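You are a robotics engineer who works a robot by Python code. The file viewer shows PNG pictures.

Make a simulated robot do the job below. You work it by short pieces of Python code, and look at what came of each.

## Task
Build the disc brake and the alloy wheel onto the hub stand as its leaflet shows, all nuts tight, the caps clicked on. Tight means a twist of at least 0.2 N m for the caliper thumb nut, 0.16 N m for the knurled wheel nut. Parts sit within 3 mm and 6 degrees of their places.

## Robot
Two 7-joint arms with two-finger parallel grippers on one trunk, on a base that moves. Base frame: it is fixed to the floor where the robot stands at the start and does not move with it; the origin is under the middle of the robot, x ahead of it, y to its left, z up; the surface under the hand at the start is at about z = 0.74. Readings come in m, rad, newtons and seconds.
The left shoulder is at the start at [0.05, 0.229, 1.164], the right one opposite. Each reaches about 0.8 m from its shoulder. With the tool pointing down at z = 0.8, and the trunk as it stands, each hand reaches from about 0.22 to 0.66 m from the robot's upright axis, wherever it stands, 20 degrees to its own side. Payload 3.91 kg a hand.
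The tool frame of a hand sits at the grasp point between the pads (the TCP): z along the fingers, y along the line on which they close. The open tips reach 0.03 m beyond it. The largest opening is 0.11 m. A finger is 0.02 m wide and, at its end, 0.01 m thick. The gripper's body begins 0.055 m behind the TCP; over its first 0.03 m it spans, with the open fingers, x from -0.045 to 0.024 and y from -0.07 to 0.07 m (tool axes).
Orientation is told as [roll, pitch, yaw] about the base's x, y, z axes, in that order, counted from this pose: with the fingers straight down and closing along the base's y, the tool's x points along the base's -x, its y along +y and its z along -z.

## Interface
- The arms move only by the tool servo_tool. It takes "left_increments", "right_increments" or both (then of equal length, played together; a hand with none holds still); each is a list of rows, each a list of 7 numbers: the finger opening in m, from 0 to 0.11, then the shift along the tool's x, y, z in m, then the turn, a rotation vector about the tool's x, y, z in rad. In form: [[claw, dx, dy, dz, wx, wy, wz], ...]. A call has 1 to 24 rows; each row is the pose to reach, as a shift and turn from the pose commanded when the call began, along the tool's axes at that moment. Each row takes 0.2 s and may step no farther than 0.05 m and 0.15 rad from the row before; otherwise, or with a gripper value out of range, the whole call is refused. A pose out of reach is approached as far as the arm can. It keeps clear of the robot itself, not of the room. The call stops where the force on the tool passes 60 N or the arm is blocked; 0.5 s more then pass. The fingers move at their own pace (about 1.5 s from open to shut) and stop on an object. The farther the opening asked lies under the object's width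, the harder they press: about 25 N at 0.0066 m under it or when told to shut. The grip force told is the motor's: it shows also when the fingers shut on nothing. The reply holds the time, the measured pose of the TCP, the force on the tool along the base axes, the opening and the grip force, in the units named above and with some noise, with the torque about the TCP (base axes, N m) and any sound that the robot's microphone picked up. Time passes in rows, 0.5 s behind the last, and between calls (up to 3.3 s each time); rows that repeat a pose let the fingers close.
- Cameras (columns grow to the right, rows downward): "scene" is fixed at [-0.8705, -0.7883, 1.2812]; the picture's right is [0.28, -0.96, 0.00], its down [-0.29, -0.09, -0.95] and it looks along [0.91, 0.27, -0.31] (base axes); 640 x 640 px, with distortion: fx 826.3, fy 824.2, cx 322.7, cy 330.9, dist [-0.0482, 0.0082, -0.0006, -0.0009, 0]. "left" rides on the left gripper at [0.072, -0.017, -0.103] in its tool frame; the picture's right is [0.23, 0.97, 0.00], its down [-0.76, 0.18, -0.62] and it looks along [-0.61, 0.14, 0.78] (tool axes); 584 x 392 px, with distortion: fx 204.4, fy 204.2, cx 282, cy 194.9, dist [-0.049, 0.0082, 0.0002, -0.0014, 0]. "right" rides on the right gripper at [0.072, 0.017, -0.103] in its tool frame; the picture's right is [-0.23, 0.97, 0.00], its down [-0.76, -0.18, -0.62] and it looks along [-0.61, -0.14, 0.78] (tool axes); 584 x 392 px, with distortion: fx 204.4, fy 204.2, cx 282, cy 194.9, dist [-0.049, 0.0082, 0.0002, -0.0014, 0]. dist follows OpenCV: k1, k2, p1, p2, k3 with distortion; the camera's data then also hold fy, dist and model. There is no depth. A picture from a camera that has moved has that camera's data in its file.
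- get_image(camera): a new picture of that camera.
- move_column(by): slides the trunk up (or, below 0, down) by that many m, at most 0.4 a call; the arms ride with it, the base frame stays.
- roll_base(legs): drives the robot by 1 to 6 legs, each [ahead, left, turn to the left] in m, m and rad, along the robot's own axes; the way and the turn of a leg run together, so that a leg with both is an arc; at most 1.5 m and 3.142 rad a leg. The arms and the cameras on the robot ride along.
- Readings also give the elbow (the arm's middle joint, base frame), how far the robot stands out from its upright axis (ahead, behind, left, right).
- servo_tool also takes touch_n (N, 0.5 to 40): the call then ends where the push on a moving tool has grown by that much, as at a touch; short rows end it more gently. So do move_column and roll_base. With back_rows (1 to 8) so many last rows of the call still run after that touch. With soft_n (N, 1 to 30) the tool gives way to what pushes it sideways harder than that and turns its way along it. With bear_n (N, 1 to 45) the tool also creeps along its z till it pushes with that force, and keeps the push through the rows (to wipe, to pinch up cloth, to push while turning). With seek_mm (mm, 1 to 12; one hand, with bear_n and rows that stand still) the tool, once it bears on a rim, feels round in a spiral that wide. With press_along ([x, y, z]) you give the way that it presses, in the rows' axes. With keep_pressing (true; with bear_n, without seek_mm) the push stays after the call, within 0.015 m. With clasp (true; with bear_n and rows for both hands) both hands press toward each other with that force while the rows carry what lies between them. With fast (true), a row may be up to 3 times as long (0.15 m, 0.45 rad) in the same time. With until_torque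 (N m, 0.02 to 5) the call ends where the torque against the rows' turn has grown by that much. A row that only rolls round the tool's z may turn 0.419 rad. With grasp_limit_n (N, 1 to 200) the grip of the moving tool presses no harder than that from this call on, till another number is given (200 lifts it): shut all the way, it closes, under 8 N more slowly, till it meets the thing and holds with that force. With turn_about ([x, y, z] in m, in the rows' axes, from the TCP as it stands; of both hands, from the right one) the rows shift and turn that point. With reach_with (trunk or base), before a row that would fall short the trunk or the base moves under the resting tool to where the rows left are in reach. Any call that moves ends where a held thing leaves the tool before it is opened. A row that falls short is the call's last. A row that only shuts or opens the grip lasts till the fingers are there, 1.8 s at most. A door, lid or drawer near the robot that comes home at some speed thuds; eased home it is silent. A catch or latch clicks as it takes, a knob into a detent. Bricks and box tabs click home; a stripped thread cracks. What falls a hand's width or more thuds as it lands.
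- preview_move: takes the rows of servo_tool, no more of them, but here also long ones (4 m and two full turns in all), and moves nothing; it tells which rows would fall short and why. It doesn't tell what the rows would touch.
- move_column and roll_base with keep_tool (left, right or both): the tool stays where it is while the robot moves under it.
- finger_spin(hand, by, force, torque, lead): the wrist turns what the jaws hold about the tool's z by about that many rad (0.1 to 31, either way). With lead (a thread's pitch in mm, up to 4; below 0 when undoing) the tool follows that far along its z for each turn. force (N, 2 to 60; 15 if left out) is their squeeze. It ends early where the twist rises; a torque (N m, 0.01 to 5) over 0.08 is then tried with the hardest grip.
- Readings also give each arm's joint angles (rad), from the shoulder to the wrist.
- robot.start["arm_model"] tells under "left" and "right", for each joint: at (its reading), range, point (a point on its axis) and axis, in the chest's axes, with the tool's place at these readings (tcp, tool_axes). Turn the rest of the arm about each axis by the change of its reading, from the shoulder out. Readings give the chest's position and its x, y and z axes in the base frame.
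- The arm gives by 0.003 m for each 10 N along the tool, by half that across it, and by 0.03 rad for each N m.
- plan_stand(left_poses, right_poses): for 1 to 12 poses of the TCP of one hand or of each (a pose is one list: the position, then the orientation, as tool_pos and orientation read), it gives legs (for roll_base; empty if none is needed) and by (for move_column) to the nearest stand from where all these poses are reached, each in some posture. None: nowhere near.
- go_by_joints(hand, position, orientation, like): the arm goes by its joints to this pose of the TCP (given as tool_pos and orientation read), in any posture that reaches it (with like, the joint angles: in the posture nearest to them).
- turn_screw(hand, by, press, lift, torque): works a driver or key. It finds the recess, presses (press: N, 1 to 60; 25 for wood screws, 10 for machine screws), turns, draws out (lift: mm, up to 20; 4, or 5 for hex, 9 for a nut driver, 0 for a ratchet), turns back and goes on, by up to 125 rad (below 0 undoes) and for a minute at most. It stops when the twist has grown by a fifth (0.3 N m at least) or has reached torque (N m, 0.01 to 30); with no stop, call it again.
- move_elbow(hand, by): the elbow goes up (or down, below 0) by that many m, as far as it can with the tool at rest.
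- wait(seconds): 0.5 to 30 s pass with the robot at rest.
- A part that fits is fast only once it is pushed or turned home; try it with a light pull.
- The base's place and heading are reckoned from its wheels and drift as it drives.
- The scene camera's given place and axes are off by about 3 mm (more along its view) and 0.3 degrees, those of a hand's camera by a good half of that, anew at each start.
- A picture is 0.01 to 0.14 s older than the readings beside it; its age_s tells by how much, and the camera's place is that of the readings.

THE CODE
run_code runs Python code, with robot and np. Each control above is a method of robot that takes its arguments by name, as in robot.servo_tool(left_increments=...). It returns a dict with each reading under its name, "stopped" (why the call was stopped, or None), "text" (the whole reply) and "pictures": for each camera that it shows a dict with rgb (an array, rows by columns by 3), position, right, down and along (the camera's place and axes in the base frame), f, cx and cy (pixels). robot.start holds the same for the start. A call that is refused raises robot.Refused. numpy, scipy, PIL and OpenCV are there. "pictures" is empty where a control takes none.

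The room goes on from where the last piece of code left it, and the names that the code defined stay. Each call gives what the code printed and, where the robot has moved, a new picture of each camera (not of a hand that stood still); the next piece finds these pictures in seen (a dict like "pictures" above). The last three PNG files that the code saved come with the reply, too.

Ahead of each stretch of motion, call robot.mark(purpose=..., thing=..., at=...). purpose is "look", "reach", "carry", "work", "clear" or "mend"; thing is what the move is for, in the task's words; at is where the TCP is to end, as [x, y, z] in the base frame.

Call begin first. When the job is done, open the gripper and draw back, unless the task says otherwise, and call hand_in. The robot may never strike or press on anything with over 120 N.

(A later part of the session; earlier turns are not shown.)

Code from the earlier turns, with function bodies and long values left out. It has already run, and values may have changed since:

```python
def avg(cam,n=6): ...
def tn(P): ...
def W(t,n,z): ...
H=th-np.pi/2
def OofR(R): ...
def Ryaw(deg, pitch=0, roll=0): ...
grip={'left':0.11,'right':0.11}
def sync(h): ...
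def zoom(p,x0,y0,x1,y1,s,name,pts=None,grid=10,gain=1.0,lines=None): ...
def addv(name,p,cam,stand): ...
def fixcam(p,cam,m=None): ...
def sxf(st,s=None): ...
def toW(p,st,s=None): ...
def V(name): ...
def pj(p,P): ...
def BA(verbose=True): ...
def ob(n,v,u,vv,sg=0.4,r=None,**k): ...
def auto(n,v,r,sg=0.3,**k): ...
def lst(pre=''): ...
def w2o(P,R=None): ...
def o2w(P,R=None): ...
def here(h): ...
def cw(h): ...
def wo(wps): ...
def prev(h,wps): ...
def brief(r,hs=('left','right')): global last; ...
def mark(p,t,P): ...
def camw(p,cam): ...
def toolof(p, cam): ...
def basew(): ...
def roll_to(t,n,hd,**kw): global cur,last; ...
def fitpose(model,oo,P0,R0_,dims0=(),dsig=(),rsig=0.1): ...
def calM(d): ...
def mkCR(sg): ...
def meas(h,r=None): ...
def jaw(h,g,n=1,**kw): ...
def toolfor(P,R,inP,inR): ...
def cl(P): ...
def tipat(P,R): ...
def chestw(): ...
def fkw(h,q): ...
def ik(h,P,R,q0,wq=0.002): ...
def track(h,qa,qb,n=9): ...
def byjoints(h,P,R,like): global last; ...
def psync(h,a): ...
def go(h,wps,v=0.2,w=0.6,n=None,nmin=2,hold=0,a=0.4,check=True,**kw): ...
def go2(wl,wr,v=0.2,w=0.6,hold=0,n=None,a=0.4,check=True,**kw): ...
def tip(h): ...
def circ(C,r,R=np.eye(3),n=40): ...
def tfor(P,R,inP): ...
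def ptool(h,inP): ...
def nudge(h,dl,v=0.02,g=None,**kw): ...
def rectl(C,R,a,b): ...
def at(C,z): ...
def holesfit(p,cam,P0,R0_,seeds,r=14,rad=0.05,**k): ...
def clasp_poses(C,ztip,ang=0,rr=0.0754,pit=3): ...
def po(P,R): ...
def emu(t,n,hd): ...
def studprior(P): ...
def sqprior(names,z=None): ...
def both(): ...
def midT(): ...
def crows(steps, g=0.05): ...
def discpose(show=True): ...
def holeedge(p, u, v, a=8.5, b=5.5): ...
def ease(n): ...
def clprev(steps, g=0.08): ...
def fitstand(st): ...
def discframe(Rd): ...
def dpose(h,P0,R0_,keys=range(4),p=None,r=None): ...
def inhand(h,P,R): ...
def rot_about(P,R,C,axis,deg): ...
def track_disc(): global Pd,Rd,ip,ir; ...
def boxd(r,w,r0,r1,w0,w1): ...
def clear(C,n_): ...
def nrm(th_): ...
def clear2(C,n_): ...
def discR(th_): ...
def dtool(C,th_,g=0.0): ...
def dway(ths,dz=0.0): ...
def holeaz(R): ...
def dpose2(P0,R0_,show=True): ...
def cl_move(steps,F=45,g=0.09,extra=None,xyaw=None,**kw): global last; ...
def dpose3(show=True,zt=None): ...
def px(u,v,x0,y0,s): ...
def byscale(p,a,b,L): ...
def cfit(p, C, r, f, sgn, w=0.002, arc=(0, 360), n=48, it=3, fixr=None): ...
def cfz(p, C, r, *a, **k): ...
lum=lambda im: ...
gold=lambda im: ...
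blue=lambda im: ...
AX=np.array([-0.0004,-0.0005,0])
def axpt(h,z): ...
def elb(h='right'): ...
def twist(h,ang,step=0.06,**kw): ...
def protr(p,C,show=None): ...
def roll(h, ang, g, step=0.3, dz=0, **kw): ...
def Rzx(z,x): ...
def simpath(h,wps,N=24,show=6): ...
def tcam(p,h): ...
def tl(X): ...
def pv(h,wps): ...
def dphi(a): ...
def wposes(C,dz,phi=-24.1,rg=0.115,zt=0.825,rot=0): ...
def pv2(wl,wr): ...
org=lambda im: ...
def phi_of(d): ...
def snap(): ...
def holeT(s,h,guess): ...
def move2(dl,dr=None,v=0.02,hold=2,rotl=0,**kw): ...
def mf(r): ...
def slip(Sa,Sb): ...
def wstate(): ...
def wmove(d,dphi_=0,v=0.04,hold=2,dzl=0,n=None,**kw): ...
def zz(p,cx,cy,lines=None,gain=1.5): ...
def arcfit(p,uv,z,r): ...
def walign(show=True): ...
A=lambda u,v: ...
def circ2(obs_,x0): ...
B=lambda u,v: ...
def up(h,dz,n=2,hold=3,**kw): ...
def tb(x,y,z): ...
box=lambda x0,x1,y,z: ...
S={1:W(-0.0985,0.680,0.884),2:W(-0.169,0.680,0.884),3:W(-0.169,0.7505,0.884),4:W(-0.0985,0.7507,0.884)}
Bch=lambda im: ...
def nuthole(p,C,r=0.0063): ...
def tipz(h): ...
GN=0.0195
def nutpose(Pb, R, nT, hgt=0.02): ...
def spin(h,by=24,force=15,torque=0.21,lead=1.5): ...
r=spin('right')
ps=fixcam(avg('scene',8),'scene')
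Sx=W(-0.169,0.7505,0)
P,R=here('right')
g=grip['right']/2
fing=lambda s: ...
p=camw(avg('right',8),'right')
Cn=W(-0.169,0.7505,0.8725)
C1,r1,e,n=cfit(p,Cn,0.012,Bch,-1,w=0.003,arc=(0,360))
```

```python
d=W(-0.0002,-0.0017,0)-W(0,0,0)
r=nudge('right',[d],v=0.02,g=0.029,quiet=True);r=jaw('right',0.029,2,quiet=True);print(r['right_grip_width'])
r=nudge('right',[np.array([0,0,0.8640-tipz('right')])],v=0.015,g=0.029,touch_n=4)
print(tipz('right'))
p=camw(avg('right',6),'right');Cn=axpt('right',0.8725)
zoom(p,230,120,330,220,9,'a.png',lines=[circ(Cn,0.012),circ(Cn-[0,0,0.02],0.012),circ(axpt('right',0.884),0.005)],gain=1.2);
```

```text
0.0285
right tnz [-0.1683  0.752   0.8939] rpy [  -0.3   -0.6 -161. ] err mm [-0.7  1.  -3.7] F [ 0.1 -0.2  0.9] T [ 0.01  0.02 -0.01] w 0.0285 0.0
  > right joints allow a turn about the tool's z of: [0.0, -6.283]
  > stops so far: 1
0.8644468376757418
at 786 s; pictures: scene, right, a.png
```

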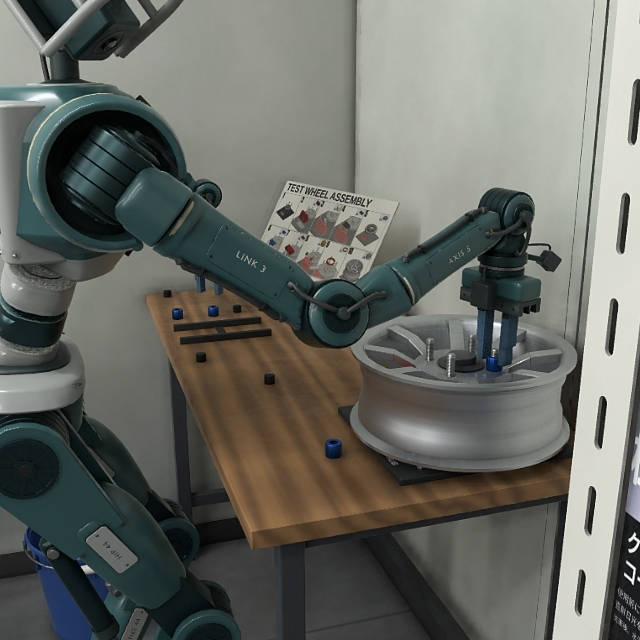

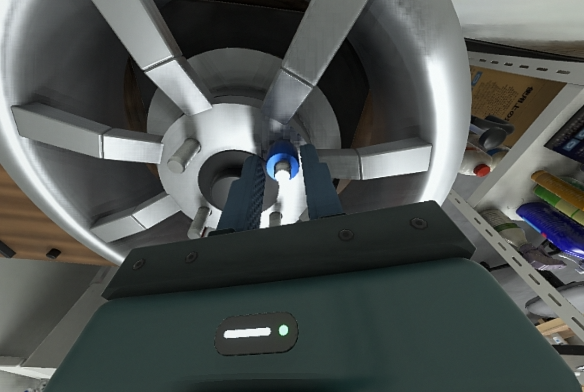

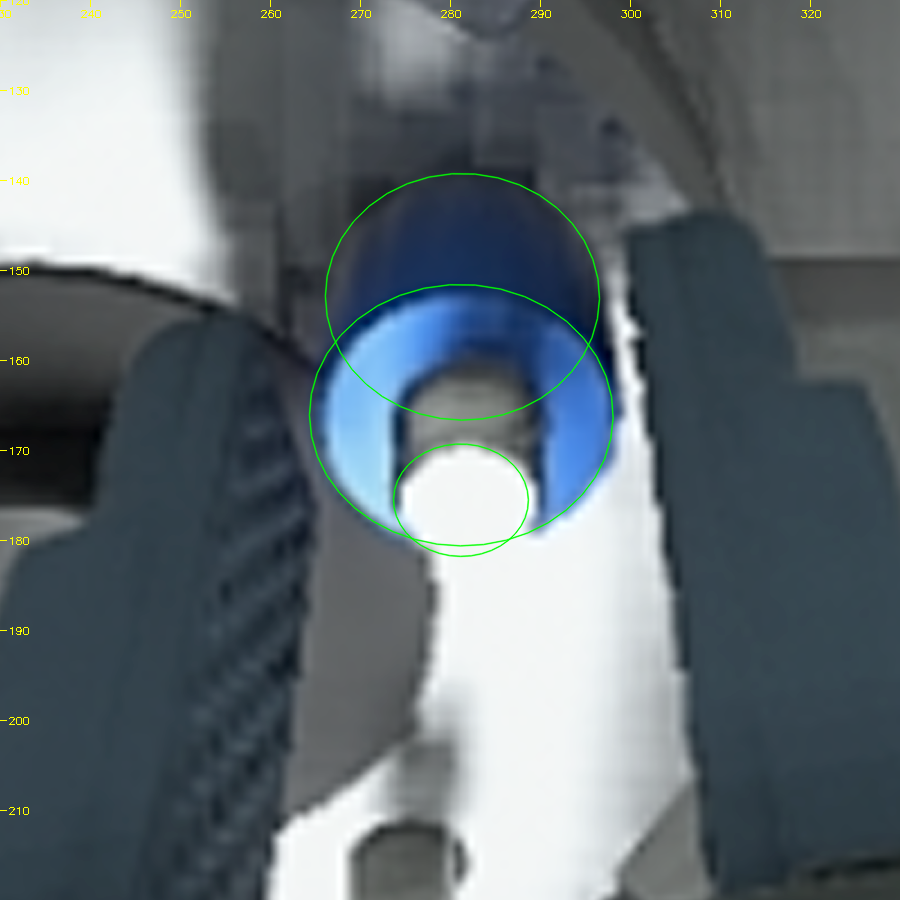

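```python
sync('right')
r=roll('right',-3.8,0.0295,step=0.38)
print(tipz('right'))
p=camw(avg('right',6),'right');Cn=axpt('right',0.8725)
zoom(p,230,120,330,220,9,'a.png',lines=[circ(Cn,0.012),circ(Cn-[0,0,0.02],0.012),circ(axpt('right',0.884),0.005)],gain=1.2);
```

```text
right tnz [-0.1681  0.7508  0.895 ] rpy [ 0.9  0.2 57.1] err mm [ 0.2 -1.2  1.1] F [-1.  -0.2  0.1] T [-0.01  0.03 -0.01] w 0.0285 0.0
  > right joints allow a turn about the tool's z of: [3.665, -2.618]
  > stops so far: 1
0.8655480225082902
at 788 s; pictures: scene, right, a.png
```

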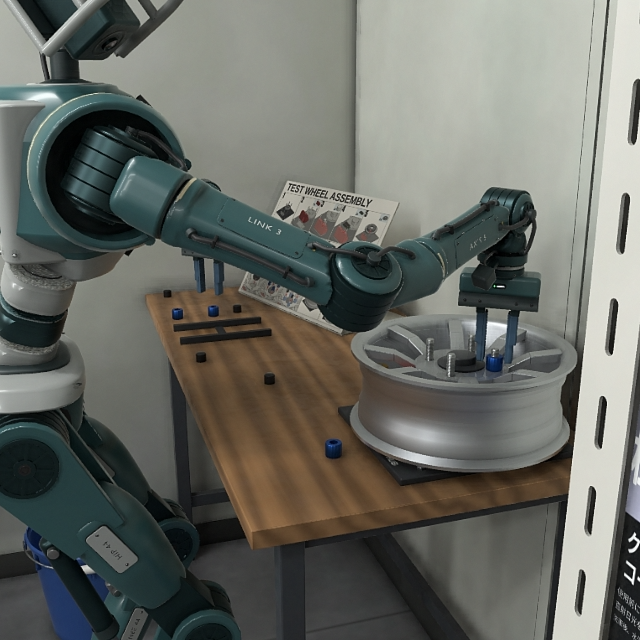

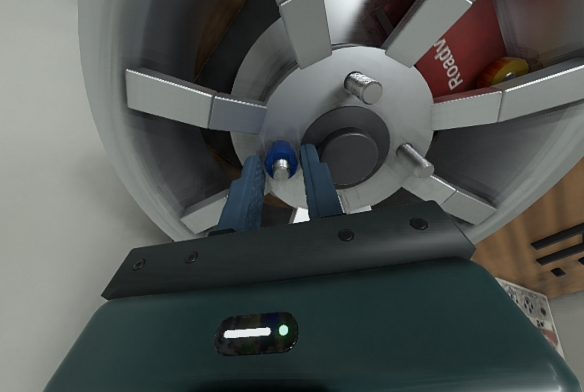

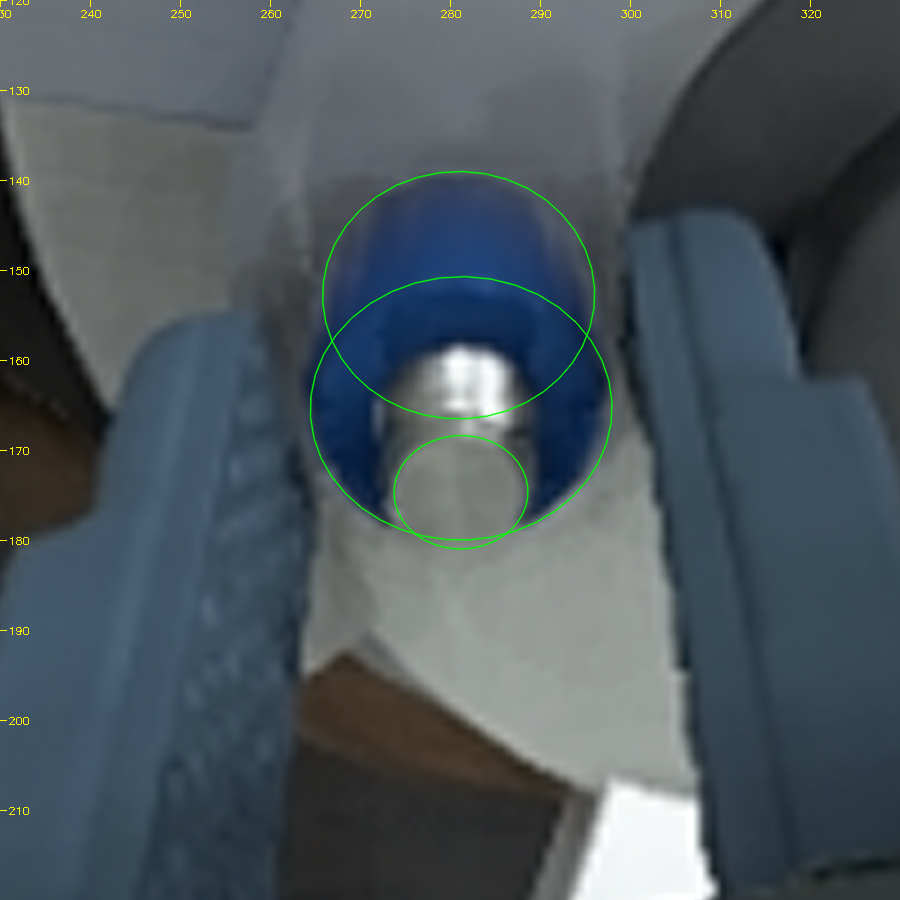

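```python
r=jaw('right',0.0,1);T0=r['right_torque'][2]
r=roll('right',2.4,0.0,step=0.1,dz=0.0005,until_torque=0.19);print(r['right_torque'],T0)
```

```text
right tnz [-0.1678  0.7516  0.8951] rpy [ 0.8  0.3 56.7] err mm [ 0.5 -0.4  1.2] F [-1.1  0.7  0. ] T [-0.03 -0.04  0.02] w 0.0238 24.8
  > left_mean force: [-0.16, -0.04, 0.23]
  > right_mean force: [0.06, -1.16, 0.0]
  > right joints allow a turn about the tool's z of: [3.665, -2.618]
  > stops so far: 1
right tnz [-0.1684  0.7514  0.8946] rpy [ 0.6  0.2 44.7] err mm [0. 0. 0.] F [-1.2 -0.7 -0.6] T [-0.03 -0.03 -0.19] w 0.0235 24.7
  > right joints allow a turn about the tool's z of: [3.491, -2.793]
  > stops so far: 1
  > stopped in row 4 (right hand): the torque grew by the amount asked; the commanded pose is now the measured one
STOPPED stopped in row 4 (right hand): the torque grew by the amount asked; the commanded pose is now the measured one
[-0.04, 0.01, -0.19] 0.02
at 790 s; pictures: scene, right
```

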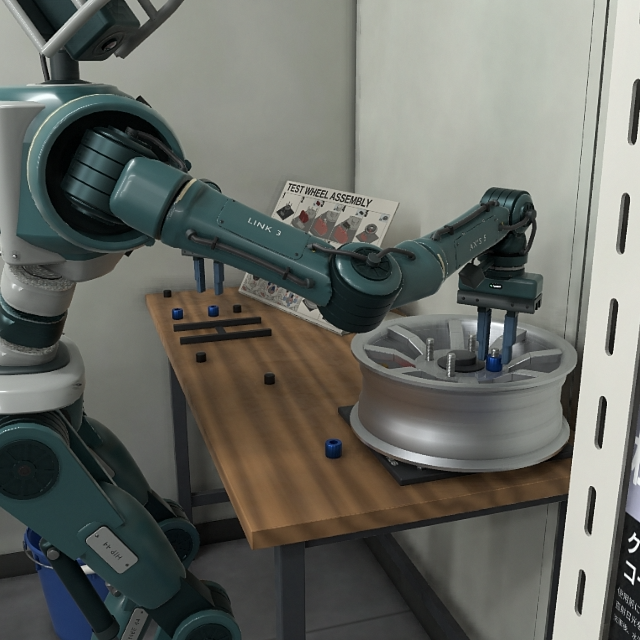

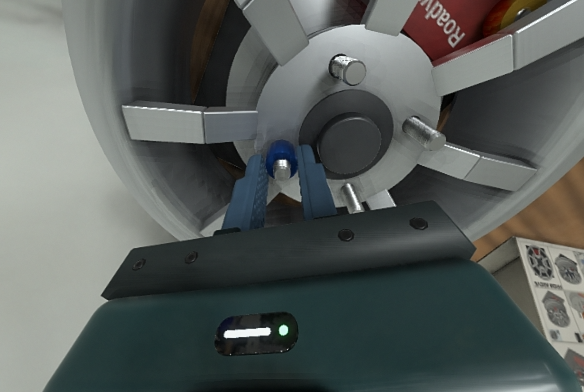

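```python
def tw(h,ang,n=2,hold=1):
    rows=[[0.0,0,0,0,0,0,ang*min(i+1,n)/n] for i in range(n+hold)]
    r=robot.servo_tool(**{h+'_increments':rows});sync(h)
    o=np.degrees(OofR(here(h)[1]))[2]-np.degrees(H)
    print('yaw',round((o+180)%360-180,2),'Tz',r[h+'_torque'][2],'F',r[h+'_force'],'w',r[h+'_grip_width'],[l for l in r['text'].split('\n') if 'heard' in l or 'stopped' in l]);return r
r=tw('right',0.08)
```

```text
yaw 40.83 Tz 0.23 F [0.2, 0.2, -0.3] w 0.0235 []
at 790 s; pictures: scene, right
```

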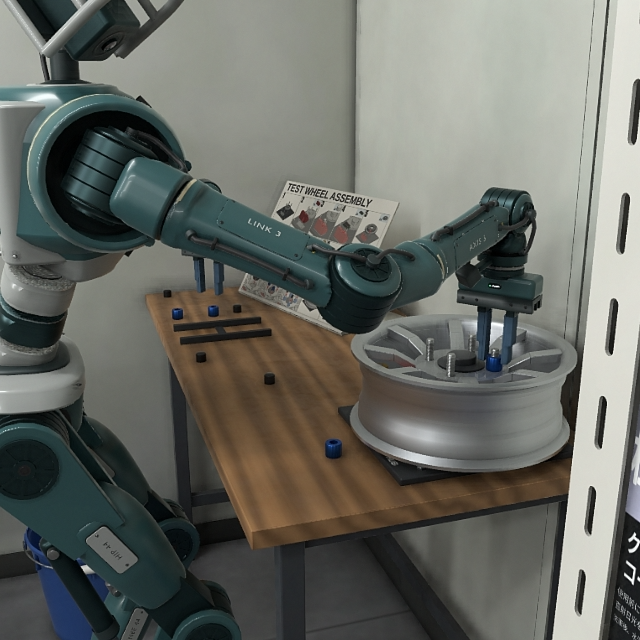

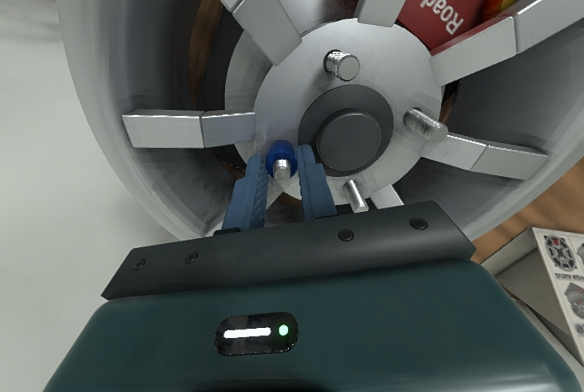

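```python
RC=Ryaw(3,10)
print(np.round(tn(RC[:,2]),3))
gC=W(-0.1456,0.5103,0.754)
PC=gC-RC@np.array([AX[0],AX[1],0.0237])
P,R=cw('right')
hov=PC-RC[:,2]*0.034
wp=[(tipat(W(-0.16,0.60,0.915),Ryaw(12,6)),Ryaw(12,6),0.036),(PC-RC[:,2]*0.15,RC,0.036),(hov,RC,0.036)]
print(tn(PC-RC[:,2]*0.15+RC[:,2]*0.0295))
print(pv('right',[(P+[0,0,0.045],R,0.03)]+wp+[(PC,RC,0.036)]))
for y in (170,150):
    Rt=Ryaw(y,10);print(y,pv('right',[(tipat(S[1]+[0,0,0.03],Ryaw(80,10)),Ryaw(80,10),0.02),(tipat(S[1]+[0,0,0.03],Rt),Rt,0.02),(tipat(S[1]+[0,0,-0.02],Rt),Rt,0.02)]))
print(np.round(RC.T@np.array([0,0,1.]),3),np.round(Ryaw(170,10).T@np.array([0,0,1.]),3))
```

```text
[ 0.009  0.173 -0.985]
[-0.1464  0.4849  0.8959]
ok
170 ok
150 ok
[-0.174  0.    -0.985] [-0.174  0.    -0.985]
at 790 s; pictures: scene
```

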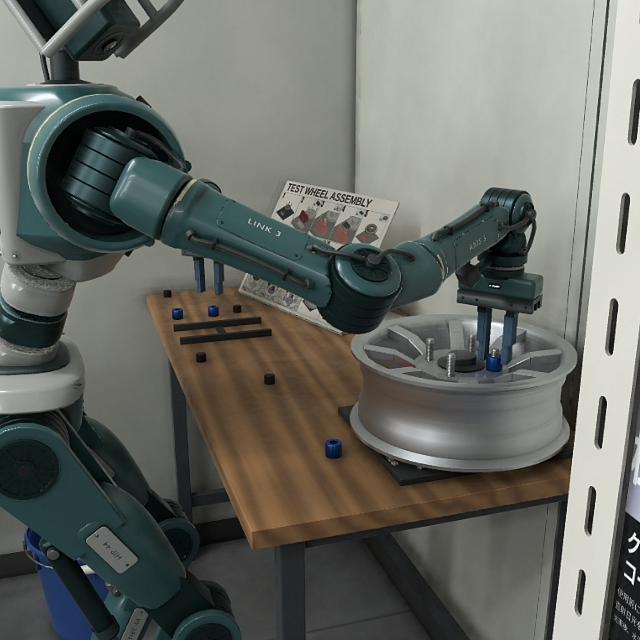

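```python
mark('clear','knurled wheel nut',P+[0,0,0.045])
jaw('right',0.030,1,quiet=True);sync('right');P,R=cw('right')
go('right',[(P+[0,0,0.045],R,0.030)],v=0.12,a=0,check=False,quiet=True)
mark('reach','knurled wheel nut',PC)
r=go('right',wp,v=0.18,w=0.6)
p=camw(avg('right',6),'right');p_bC=p
C1,r1,e,n=nuthole(p,bCm);print(tn(C1),r1,e,n)
uv=pj(p,C1[None])[0]
zoom(p,uv[0]-50,uv[1]-45,uv[0]+50,uv[1]+45,9,'a.png',lines=[circ(C1,0.012),circ(C1,0.0062),circ(C1-[0,0,0.02],0.012)],gain=1.4);
```

```text
right tnz [-0.145   0.5001  0.8094] rpy [-0.1 -9.7  3.2] err mm [ 0.7  0.3 -1.3] F [ 0.8 -0.2  0.6] T [-0.02  0.02  0.01] w 0.0358 0.0
  > right joints allow a turn about the tool's z of: [2.967, -4.712]
  > stops so far: 1
[-0.1441  0.5121  0.76  ] 0.006274332021755998 0.07308655678016493 48
at 795 s; pictures: scene, right, a.png
```

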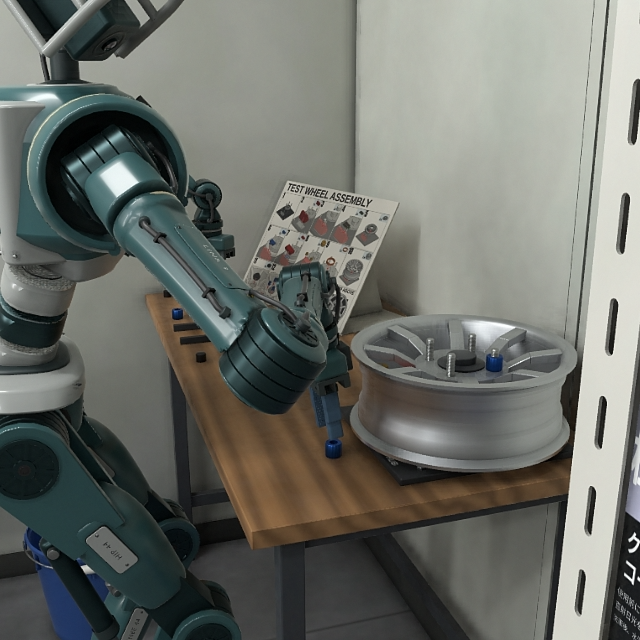

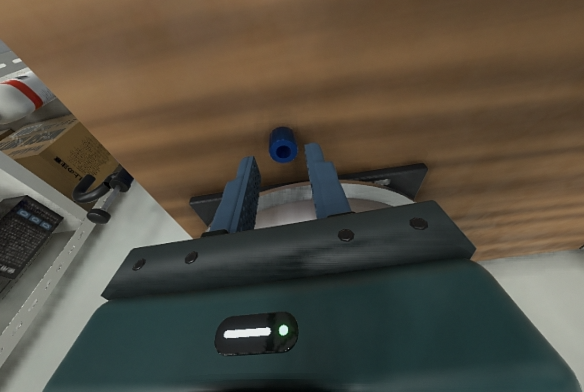

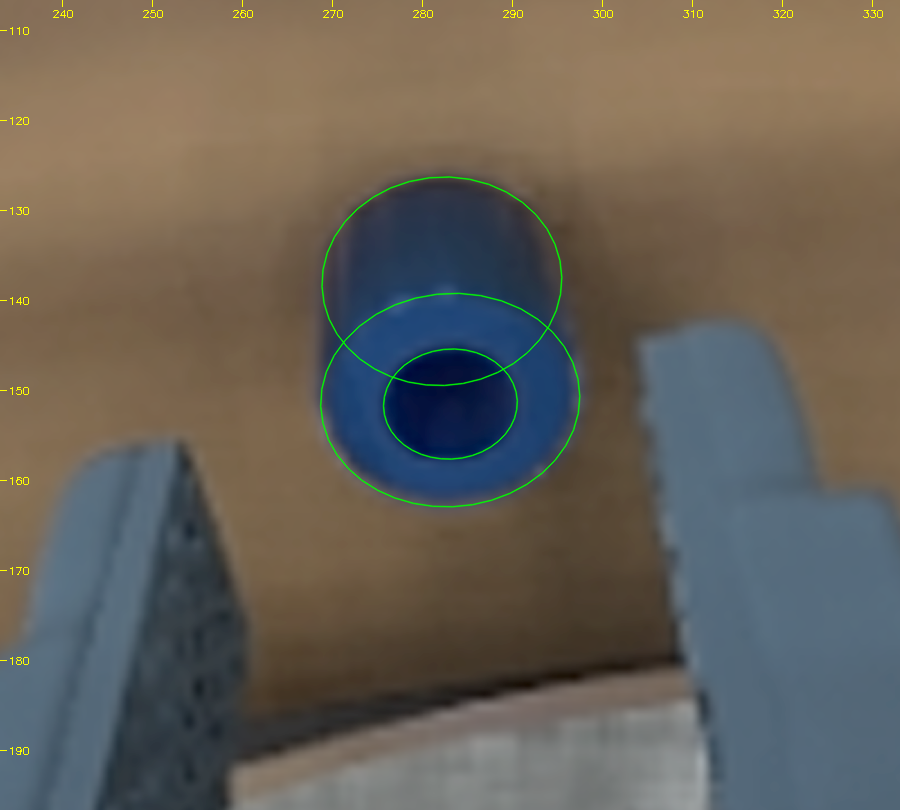

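```python
gT=np.array([AX[0],AX[1],0.0237])
d=(C1-[0,0,0.006])-ptool('right',gT);print(tn(d+W(0,0,0))-tn(W(0,0,0)))
r=nudge('right',[d],v=0.06,quiet=True);print(tn(ptool('right',gT)),r['right_force'])
p=camw(avg('right',4),'right');C2,r1,e,n=nuthole(p,C1);P,R=here('right');nT=R.T@(C2-P);print('in tool',np.round(nT,4))
if abs(nT[0]+0.0014)<0.0035 and abs(nT[1]+0.0005)<0.0025:
    r=jaw('right',GN,2)
    p=camw(avg('right',6),'right');C2,r1,e,n=nuthole(p,C2);P,R=here('right');nutT=R.T@(C2-P);upT=R.T@np.array([0,0,1.]);print('in tool',np.round(nutT,4),r1,e,upT)
uv=pj(p,C2[None])[0]
zoom(p,uv[0]-50,uv[1]-45,uv[0]+50,uv[1]+45,9,'a.png',lines=[circ(C2,0.012),circ(C2,0.0062),circ(C2-[0,0,0.02],0.012)],gain=1.4);
```

```text
[ 0.0011  0.0075 -0.0321]
[-0.1448  0.5104  0.7549] [0.0, -0.1, -0.5]
in tool [-0.0018 -0.001   0.0187]
right tnz [-0.1447  0.506   0.7782] rpy [ 0.1 -9.8  3.3] err mm [-0.2 -1.4 -0.5] F [-0.1 -0.3  0.1] T [-0.01  0.02  0.  ] w 0.0241 14.9
  > left_mean force: [-0.03, 0.07, -0.06]
  > right_mean force: [-0.14, -0.1, 0.12]
  > right joints allow a turn about the tool's z of: [2.967, -4.712]
  > stops so far: 1
in tool [-0.0025 -0.0007  0.0189] 0.006307026076996932 0.060799755483801225 [-0.17    0.0009 -0.9854]
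at 798 s; pictures: scene, right, a.png
```

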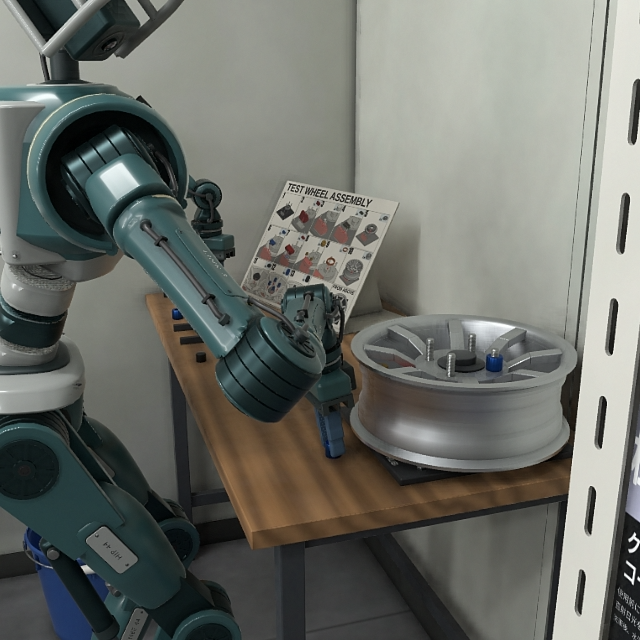

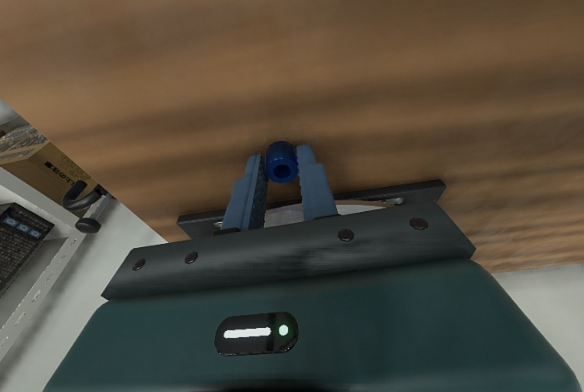

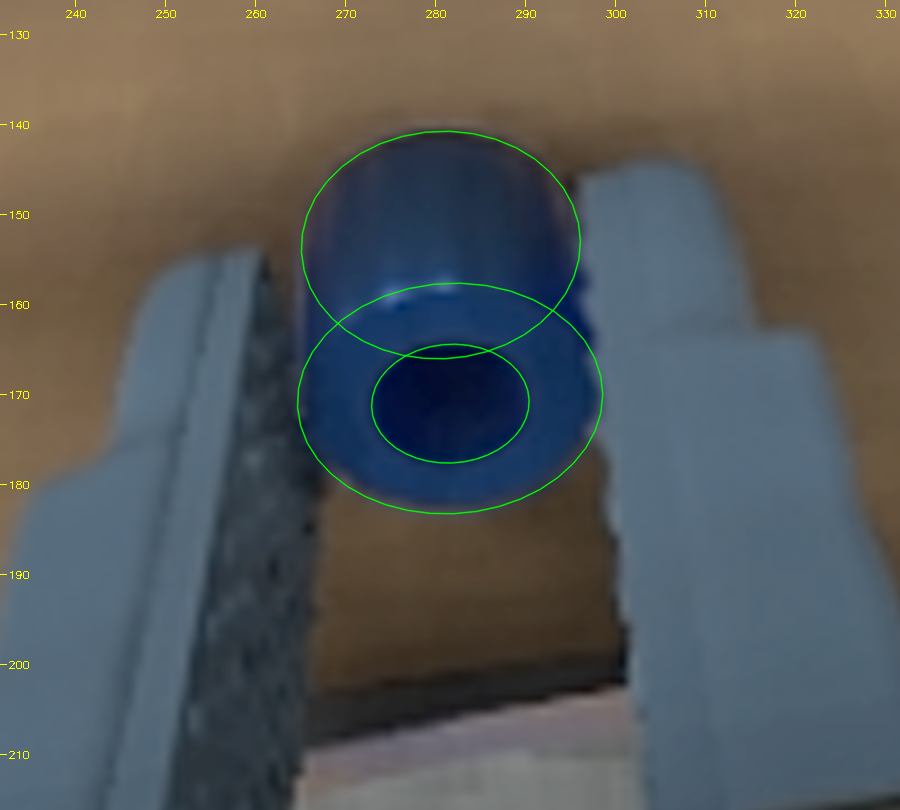

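```python
Rs=Ryaw(170,9.8);Ry=lambda y:Ryaw(y,9.8)
P,R=cw('right')
wp=[(P-R[:,2]*0.10,R,GN),(nutpose(W(-0.140,0.505,0.912),Ry(20),nutT),Ry(20),GN),(nutpose(W(-0.115,0.60,0.925),Ry(100),nutT),Ry(100),GN),(nutpose(S[1]+[0,0,0.036],Rs,nutT),Rs,GN),(nutpose(S[1]+[0,0,0.010],Rs,nutT),Rs,GN)]
mark('carry','knurled wheel nut',nutpose(S[1]-[0,0,0.027],Rs,nutT))
r=go('right',wp,v=0.10,w=0.75)
p=camw(avg('right',8),'right');p_s1=p
Cn=ptool('right',nutT);print(tn(Cn));C1,r1,e,n=nuthole(p,Cn);print(tn(C1),r1,e,n)
L=[circ(Cn,0.012),circ(Cn,0.0062),circ(Cn-[0,0,0.02],0.012)]+[circ(S[k],0.005) for k in S]+[circ(S[k]-[0,0,0.0315],0.006) for k in S]
zoom(p,235,85,385,195,7,'a.png',lines=L,gain=1.0)
ps=fixcam(avg('scene',6),'scene');uv=pj(ps,S[1][None])[0]
zoom(ps,uv[0]-30,uv[1]-40,uv[0]+30,uv[1]+30,10,'b.png',lines=[circ(Cn,0.012),circ(Cn-[0,0,0.02],0.012)]+[circ(S[k],0.005) for k in S],gain=1.4);
```

```text
right tnz [-0.102   0.6854  0.9327] rpy [  0.   -9.5 169.9] err mm [-1.8  0.   0.5] F [ 0.  -0.2 -0.8] T [ 0.03 -0.02 -0.01] w 0.0241 14.7
  > right joints allow a turn about the tool's z of: [5.061, -0.873]
  > stops so far: 1
[-0.1003  0.6801  0.9145]
[-0.1004  0.6801  0.9145] 0.006273118281619497 0.047218731552796114 48
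at 804 s; pictures: scene, right, a.png, b.png
```

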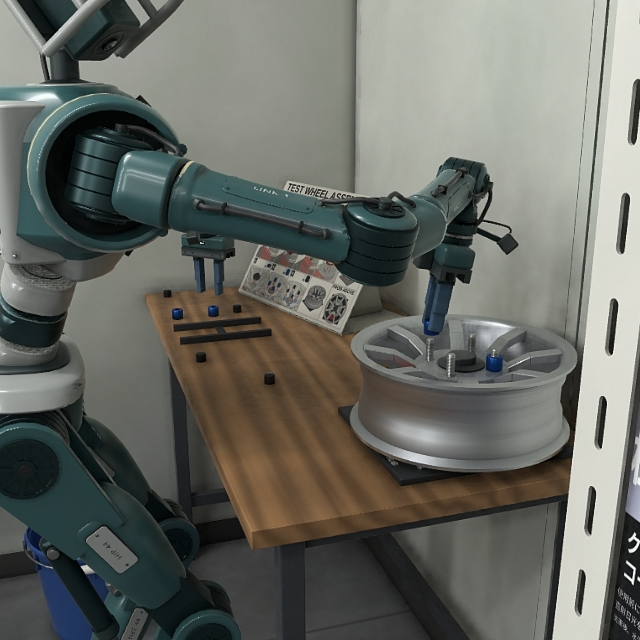

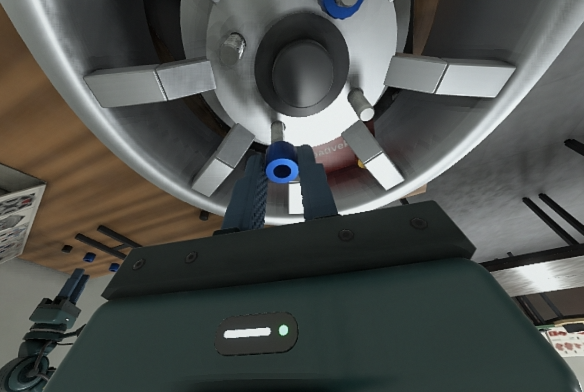

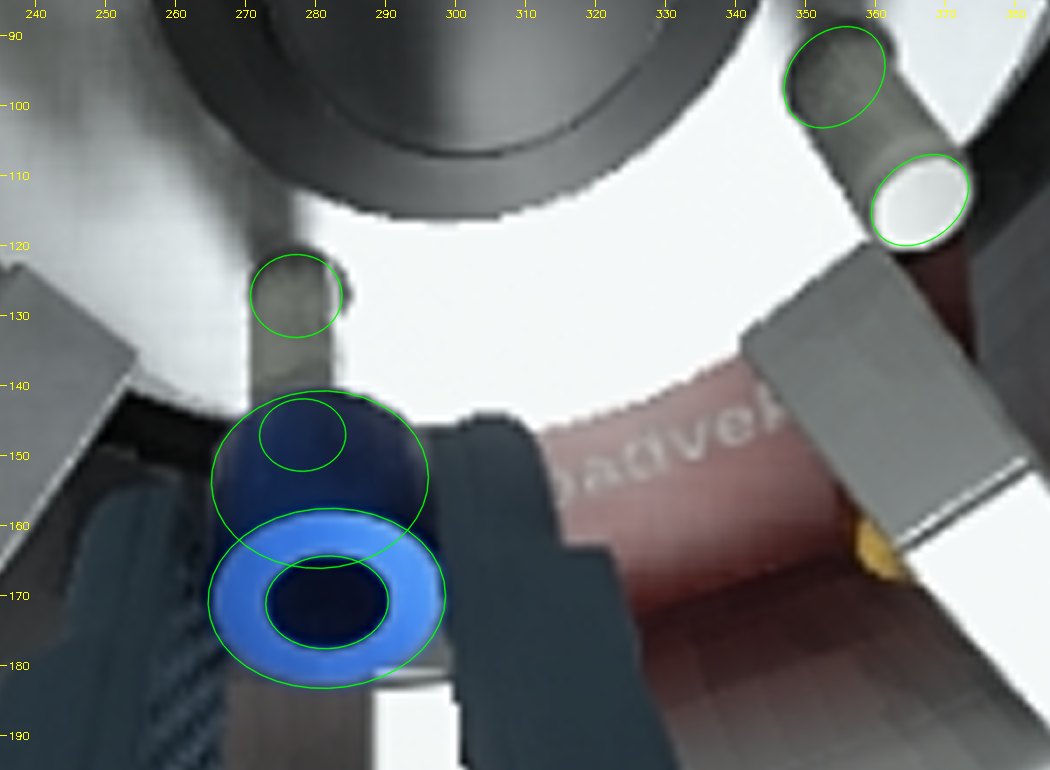

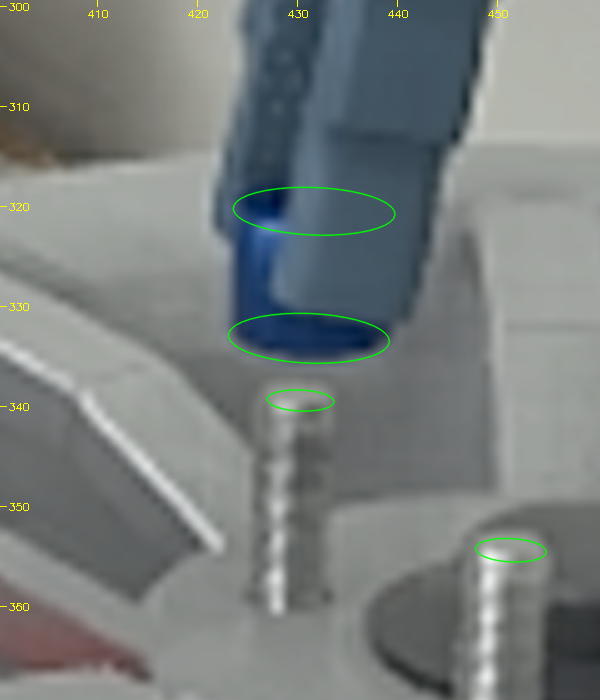

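```python
d=W(0.0018,-0.0005,0)-W(0,0,0)
r=nudge('right',[d+[0,0,-0.005],d+[0,0,-0.042]],v=0.025,touch_n=3)
print('nut bottom',tn(ptool('right',nutT))-[0,0,0.02])
```

```text
right tnz [-0.0986  0.6861  0.923 ] rpy [ -0.   -9.6 169.8] err mm [0. 0. 0.] F [ 0.  -0.9  0.2] T [0.03 0.02 0.01] w 0.0241 14.9
  > right joints allow a turn about the tool's z of: [5.061, -0.873]
  > stops so far: 1
  > stopped in row 5 (right hand): the force on the tool changed by as much as was asked; the commanded pose now lies on the row's line, as far along as the tool got
STOPPED stopped in row 5 (right hand): the force on the tool changed by as much as was asked; the commanded pose now lies on the row's line, as far along as the tool got
nut bottom [-0.0969  0.6808  0.8848]
at 806 s; pictures: scene, right
```

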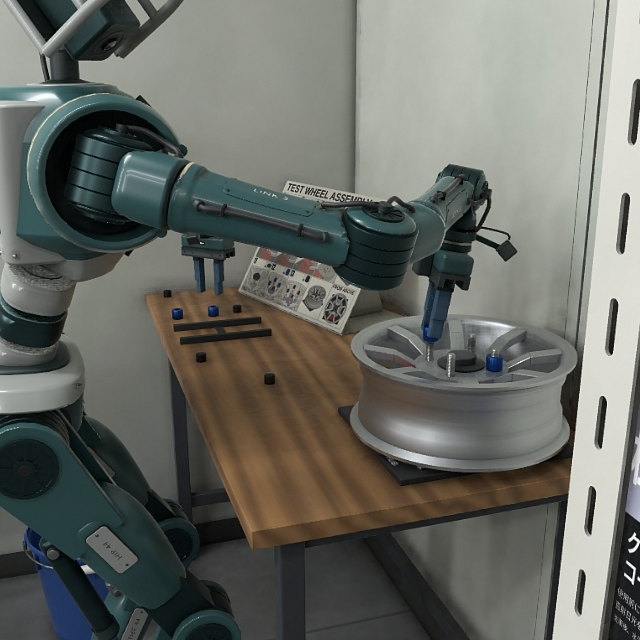

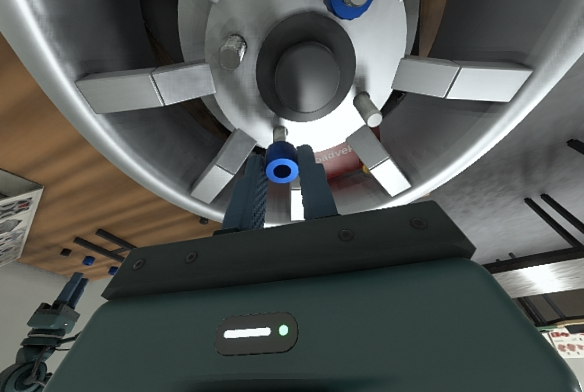

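```python
p=camw(avg('right',8),'right')
Cn=ptool('right',nutT);print(tn(Cn));C1,r1,e,n=nuthole(p,Cn);print(tn(C1),r1,e,n)
C2,r2,e,n=cfit(p,S[2],0.005,lum,-1,w=0.002);print('s2',tn(C2),r2,e,n)
C4,r2,e,n=cfit(p,W(-0.1338,0.7155,0.8552),0.0353,lum,+1,w=0.003);print('cap',tn(C4),r2,e,n)
C4,r2,e,n=cfit(p_s1,W(-0.1338,0.7155,0.8552),0.0353,lum,+1,w=0.003);print('cap before',tn(C4),r2,e,n)
L=[circ(Cn,0.012),circ(Cn,0.0062),circ(Cn-[0,0,0.02],0.012)]+[circ(S[k],0.005) for k in S]+[circ(S[k]-[0,0,0.0315],0.006) for k in S]
zoom(p,240,85,390,195,7,'a.png',lines=L,gain=1.0)
ps=fixcam(avg('scene',8),'scene');uv=pj(ps,S[1][None])[0]
zoom(ps,uv[0]-25,uv[1]-25,uv[0]+25,uv[1]+25,14,'b.png',gain=1.4);
```

```text
[-0.0969  0.6808  0.9048]
[-0.097   0.6808  0.9048] 0.006271112678007939 0.049528526463104516 48
s2 [-0.1679  0.6797  0.884 ] 0.005093791403417681 0.04909051082507962 48
cap [-0.1327  0.7161  0.8552] 0.035703849889636645 0.1749751198516017 48
cap before [-0.1342  0.7156  0.8552] 0.03545036989662245 0.12414946299843174 48
at 806 s; pictures: a.png, b.png
```

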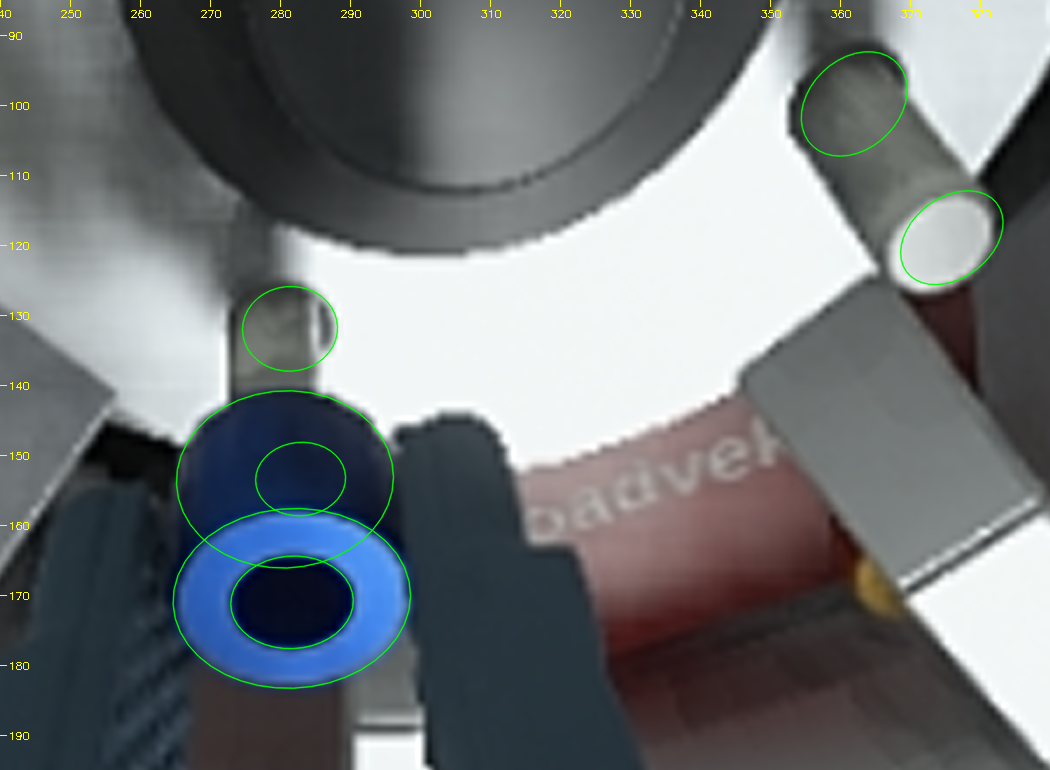

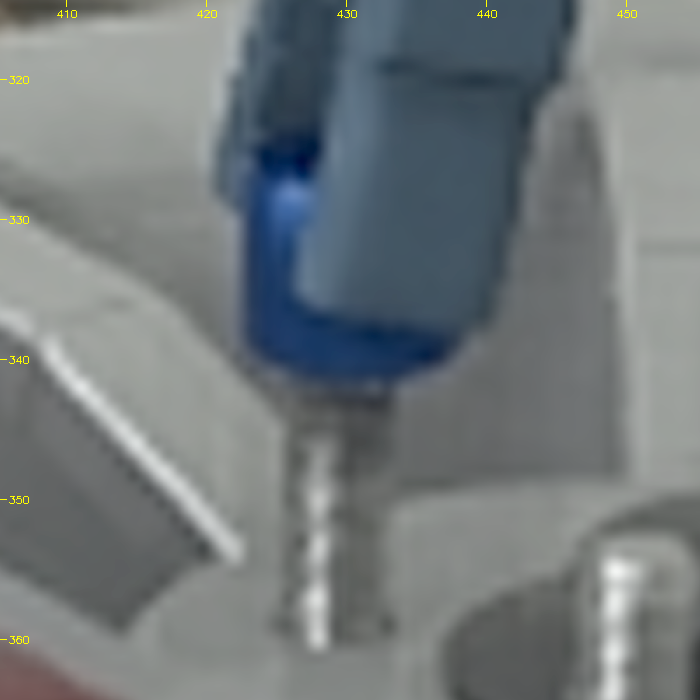

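```python
d=W(-0.0003,-0.0015,0)-W(0,0,0)
r=nudge('right',[d+[0,0,0.0003],d+[0,0,-0.032]],v=0.02,touch_n=3)
print('nut bottom',tn(ptool('right',nutT))-[0,0,0.02])
```

```text
right tnz [-0.099   0.6846  0.9129] rpy [ -0.1  -9.3 169.8] err mm [0. 0. 0.] F [-0.6  1.  -0.8] T [-0.04  0.01 -0.01] w 0.0241 14.7
  > right joints allow a turn about the tool's z of: [5.061, -0.873]
  > stops so far: 1
  > stopped in row 6 (right hand): the force on the tool changed by as much as was asked; the commanded pose now lies on the row's line, as far along as the tool got
STOPPED stopped in row 6 (right hand): the force on the tool changed by as much as was asked; the commanded pose now lies on the row's line, as far along as the tool got
nut bottom [-0.0974  0.6793  0.8747]
at 807 s; pictures: scene, right
```

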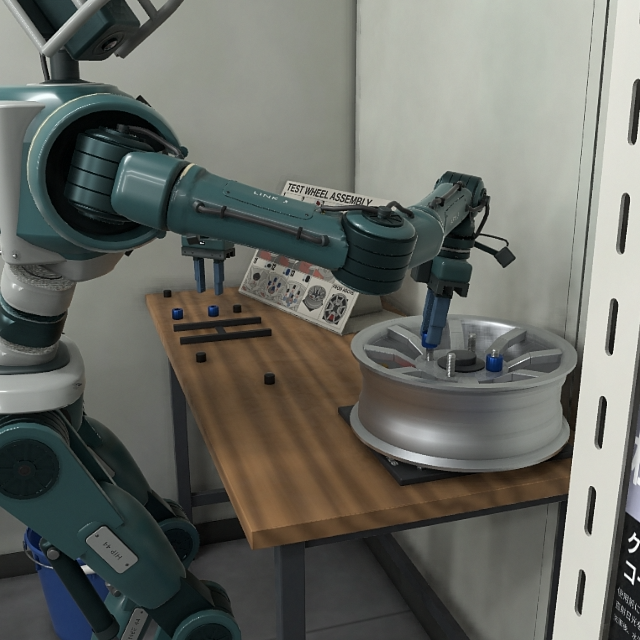

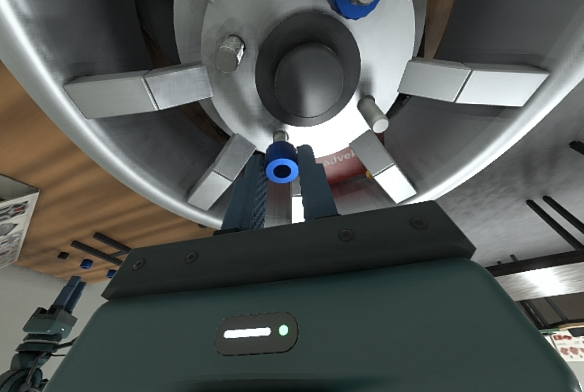

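```python
r=nudge('right',[np.array([0,0,-0.021])],v=0.02,touch_n=4.5)
print('nut bottom',tn(ptool('right',nutT))-[0,0,0.02])
p=camw(avg('right',6),'right');Cn=ptool('right',nutT)
zoom(p,230,120,330,220,9,'a.png',lines=[circ(Cn,0.012),circ(Cn-[0,0,0.02],0.012),circ(np.r_[Cn[:2],0.884],0.005)],gain=1.2);
```

```text
right tnz [-0.0985  0.6858  0.8954] rpy [ -0.5  -9.6 169.9] err mm [0. 0. 0.] F [ 2.3  1.8 -0.2] T [-0.02 -0.05  0.01] w 0.0241 14.8
  > right joints allow a turn about the tool's z of: [5.236, -0.873]
  > stops so far: 1
  > stopped in row 7 (right hand): the force on the tool changed by as much as was asked; the commanded pose now lies on the row's line, as far along as the tool got
STOPPED stopped in row 7 (right hand): the force on the tool changed by as much as was asked; the commanded pose now lies on the row's line, as far along as the tool got
nut bottom [-0.0967  0.6805  0.8572]
at 809 s; pictures: scene, right, a.png
```

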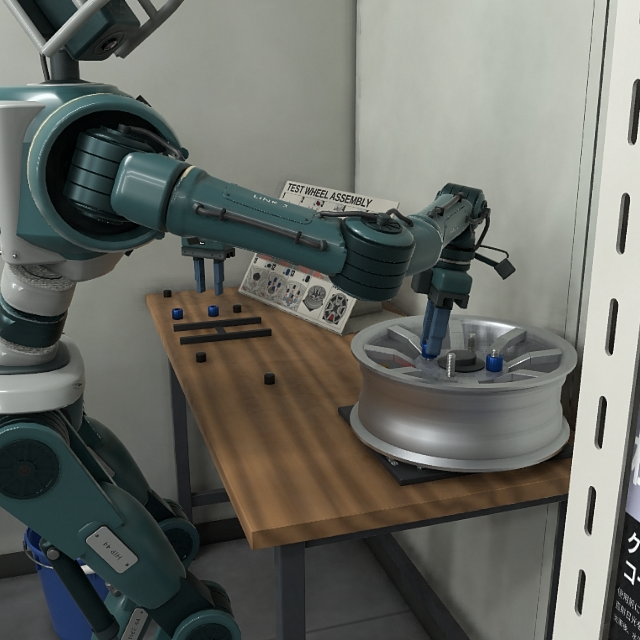

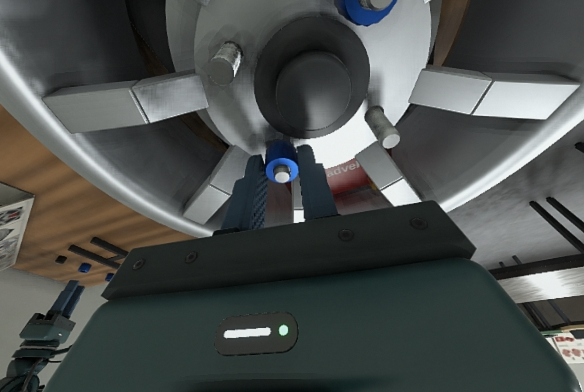

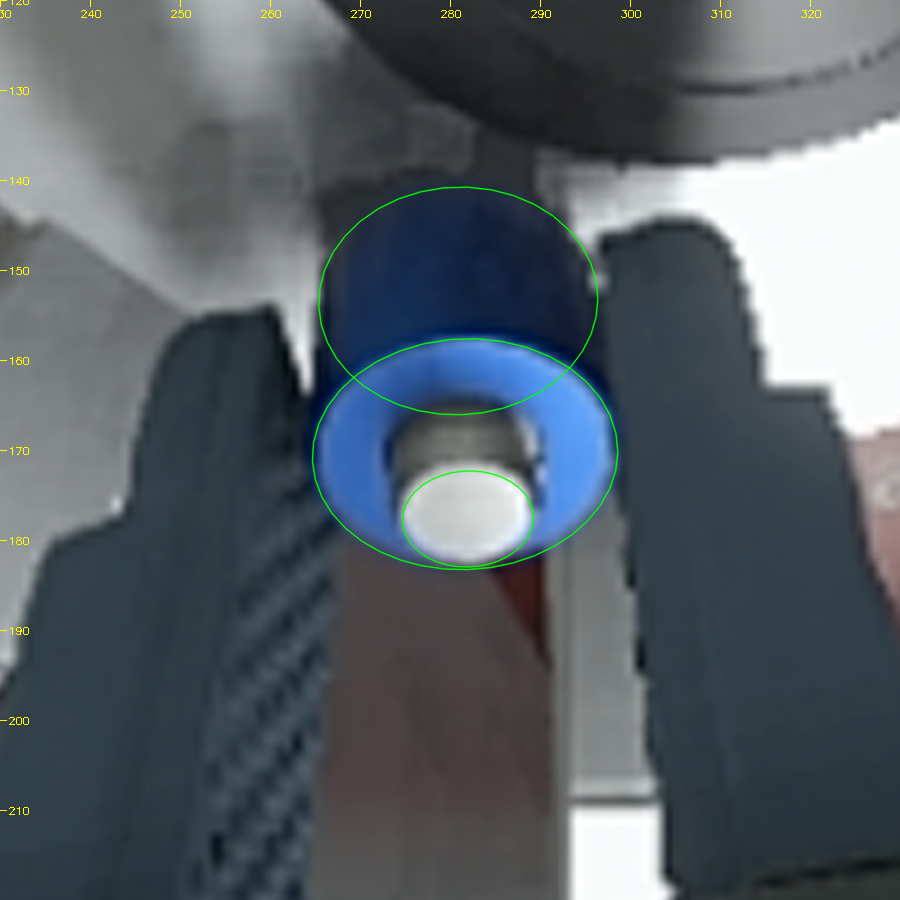

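```python
Cn=ptool('right',nutT)
Rv=Ryaw(170)
Pv=np.r_[Cn[:2],0.8660]-Rv@np.array([AX[0],AX[1],0.0295])
mark('work','knurled wheel nut',Pv)
jaw('right',0.030,1,quiet=True)
r=go('right',[(Pv,Rv,0.030)],v=0.03,w=0.3,a=0.4,check=False)
def stud_off(h,ax=None,show=True,ztop=0.8772):
    p=camw(avg(h,6),h);P,R=here(h);ax=AX if ax is None else ax
    A=P+R@ax;A=A+R[:,2]*(0.884-A[2])/R[2,2]
    best=None
    for sg in (1,-1):
        try:
            C,r_,e,n=cfit(p,np.r_[A[:2],ztop],0.012,lambda im:im[...,2]-im[...,0],-1,w=0.003,fixr=0.0119,arc=(0,360))
        except Exception as ex: print(ex);C=A;e=n=0
        break
    print('axis',tn(A),'nut',tn(C),round(e,3),n,'tips',round(tipz(h),4))
    if show:
        uv=pj(p,A[None])[0]
        zoom(p,uv[0]-50,uv[1]-55,uv[0]+50,uv[1]+35,9,'a.png',lines=[circ(np.r_[A[:2],ztop],0.012),circ(np.r_[A[:2],ztop-0.02],0.012),circ(A,0.005)],gain=1.2)
    return p,A,C
p,A_,C_=stud_off('right')
```

```text
right tnz [-0.0985  0.6798  0.8957] rpy [  0.4  -0.2 170.1] err mm [-1.2 -1.   0.2] F [-0.7  0.1 -1. ] T [-0.02 -0.    0.03] w 0.0303 0.2
  > right joints allow a turn about the tool's z of: [5.236, -0.873]
  > stops so far: 1
axis [-0.098   0.6794  0.884 ] nut [-0.0975  0.6804  0.8772] 0.145 48 tips 0.8662
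at 811 s; pictures: scene, right, a.png
```

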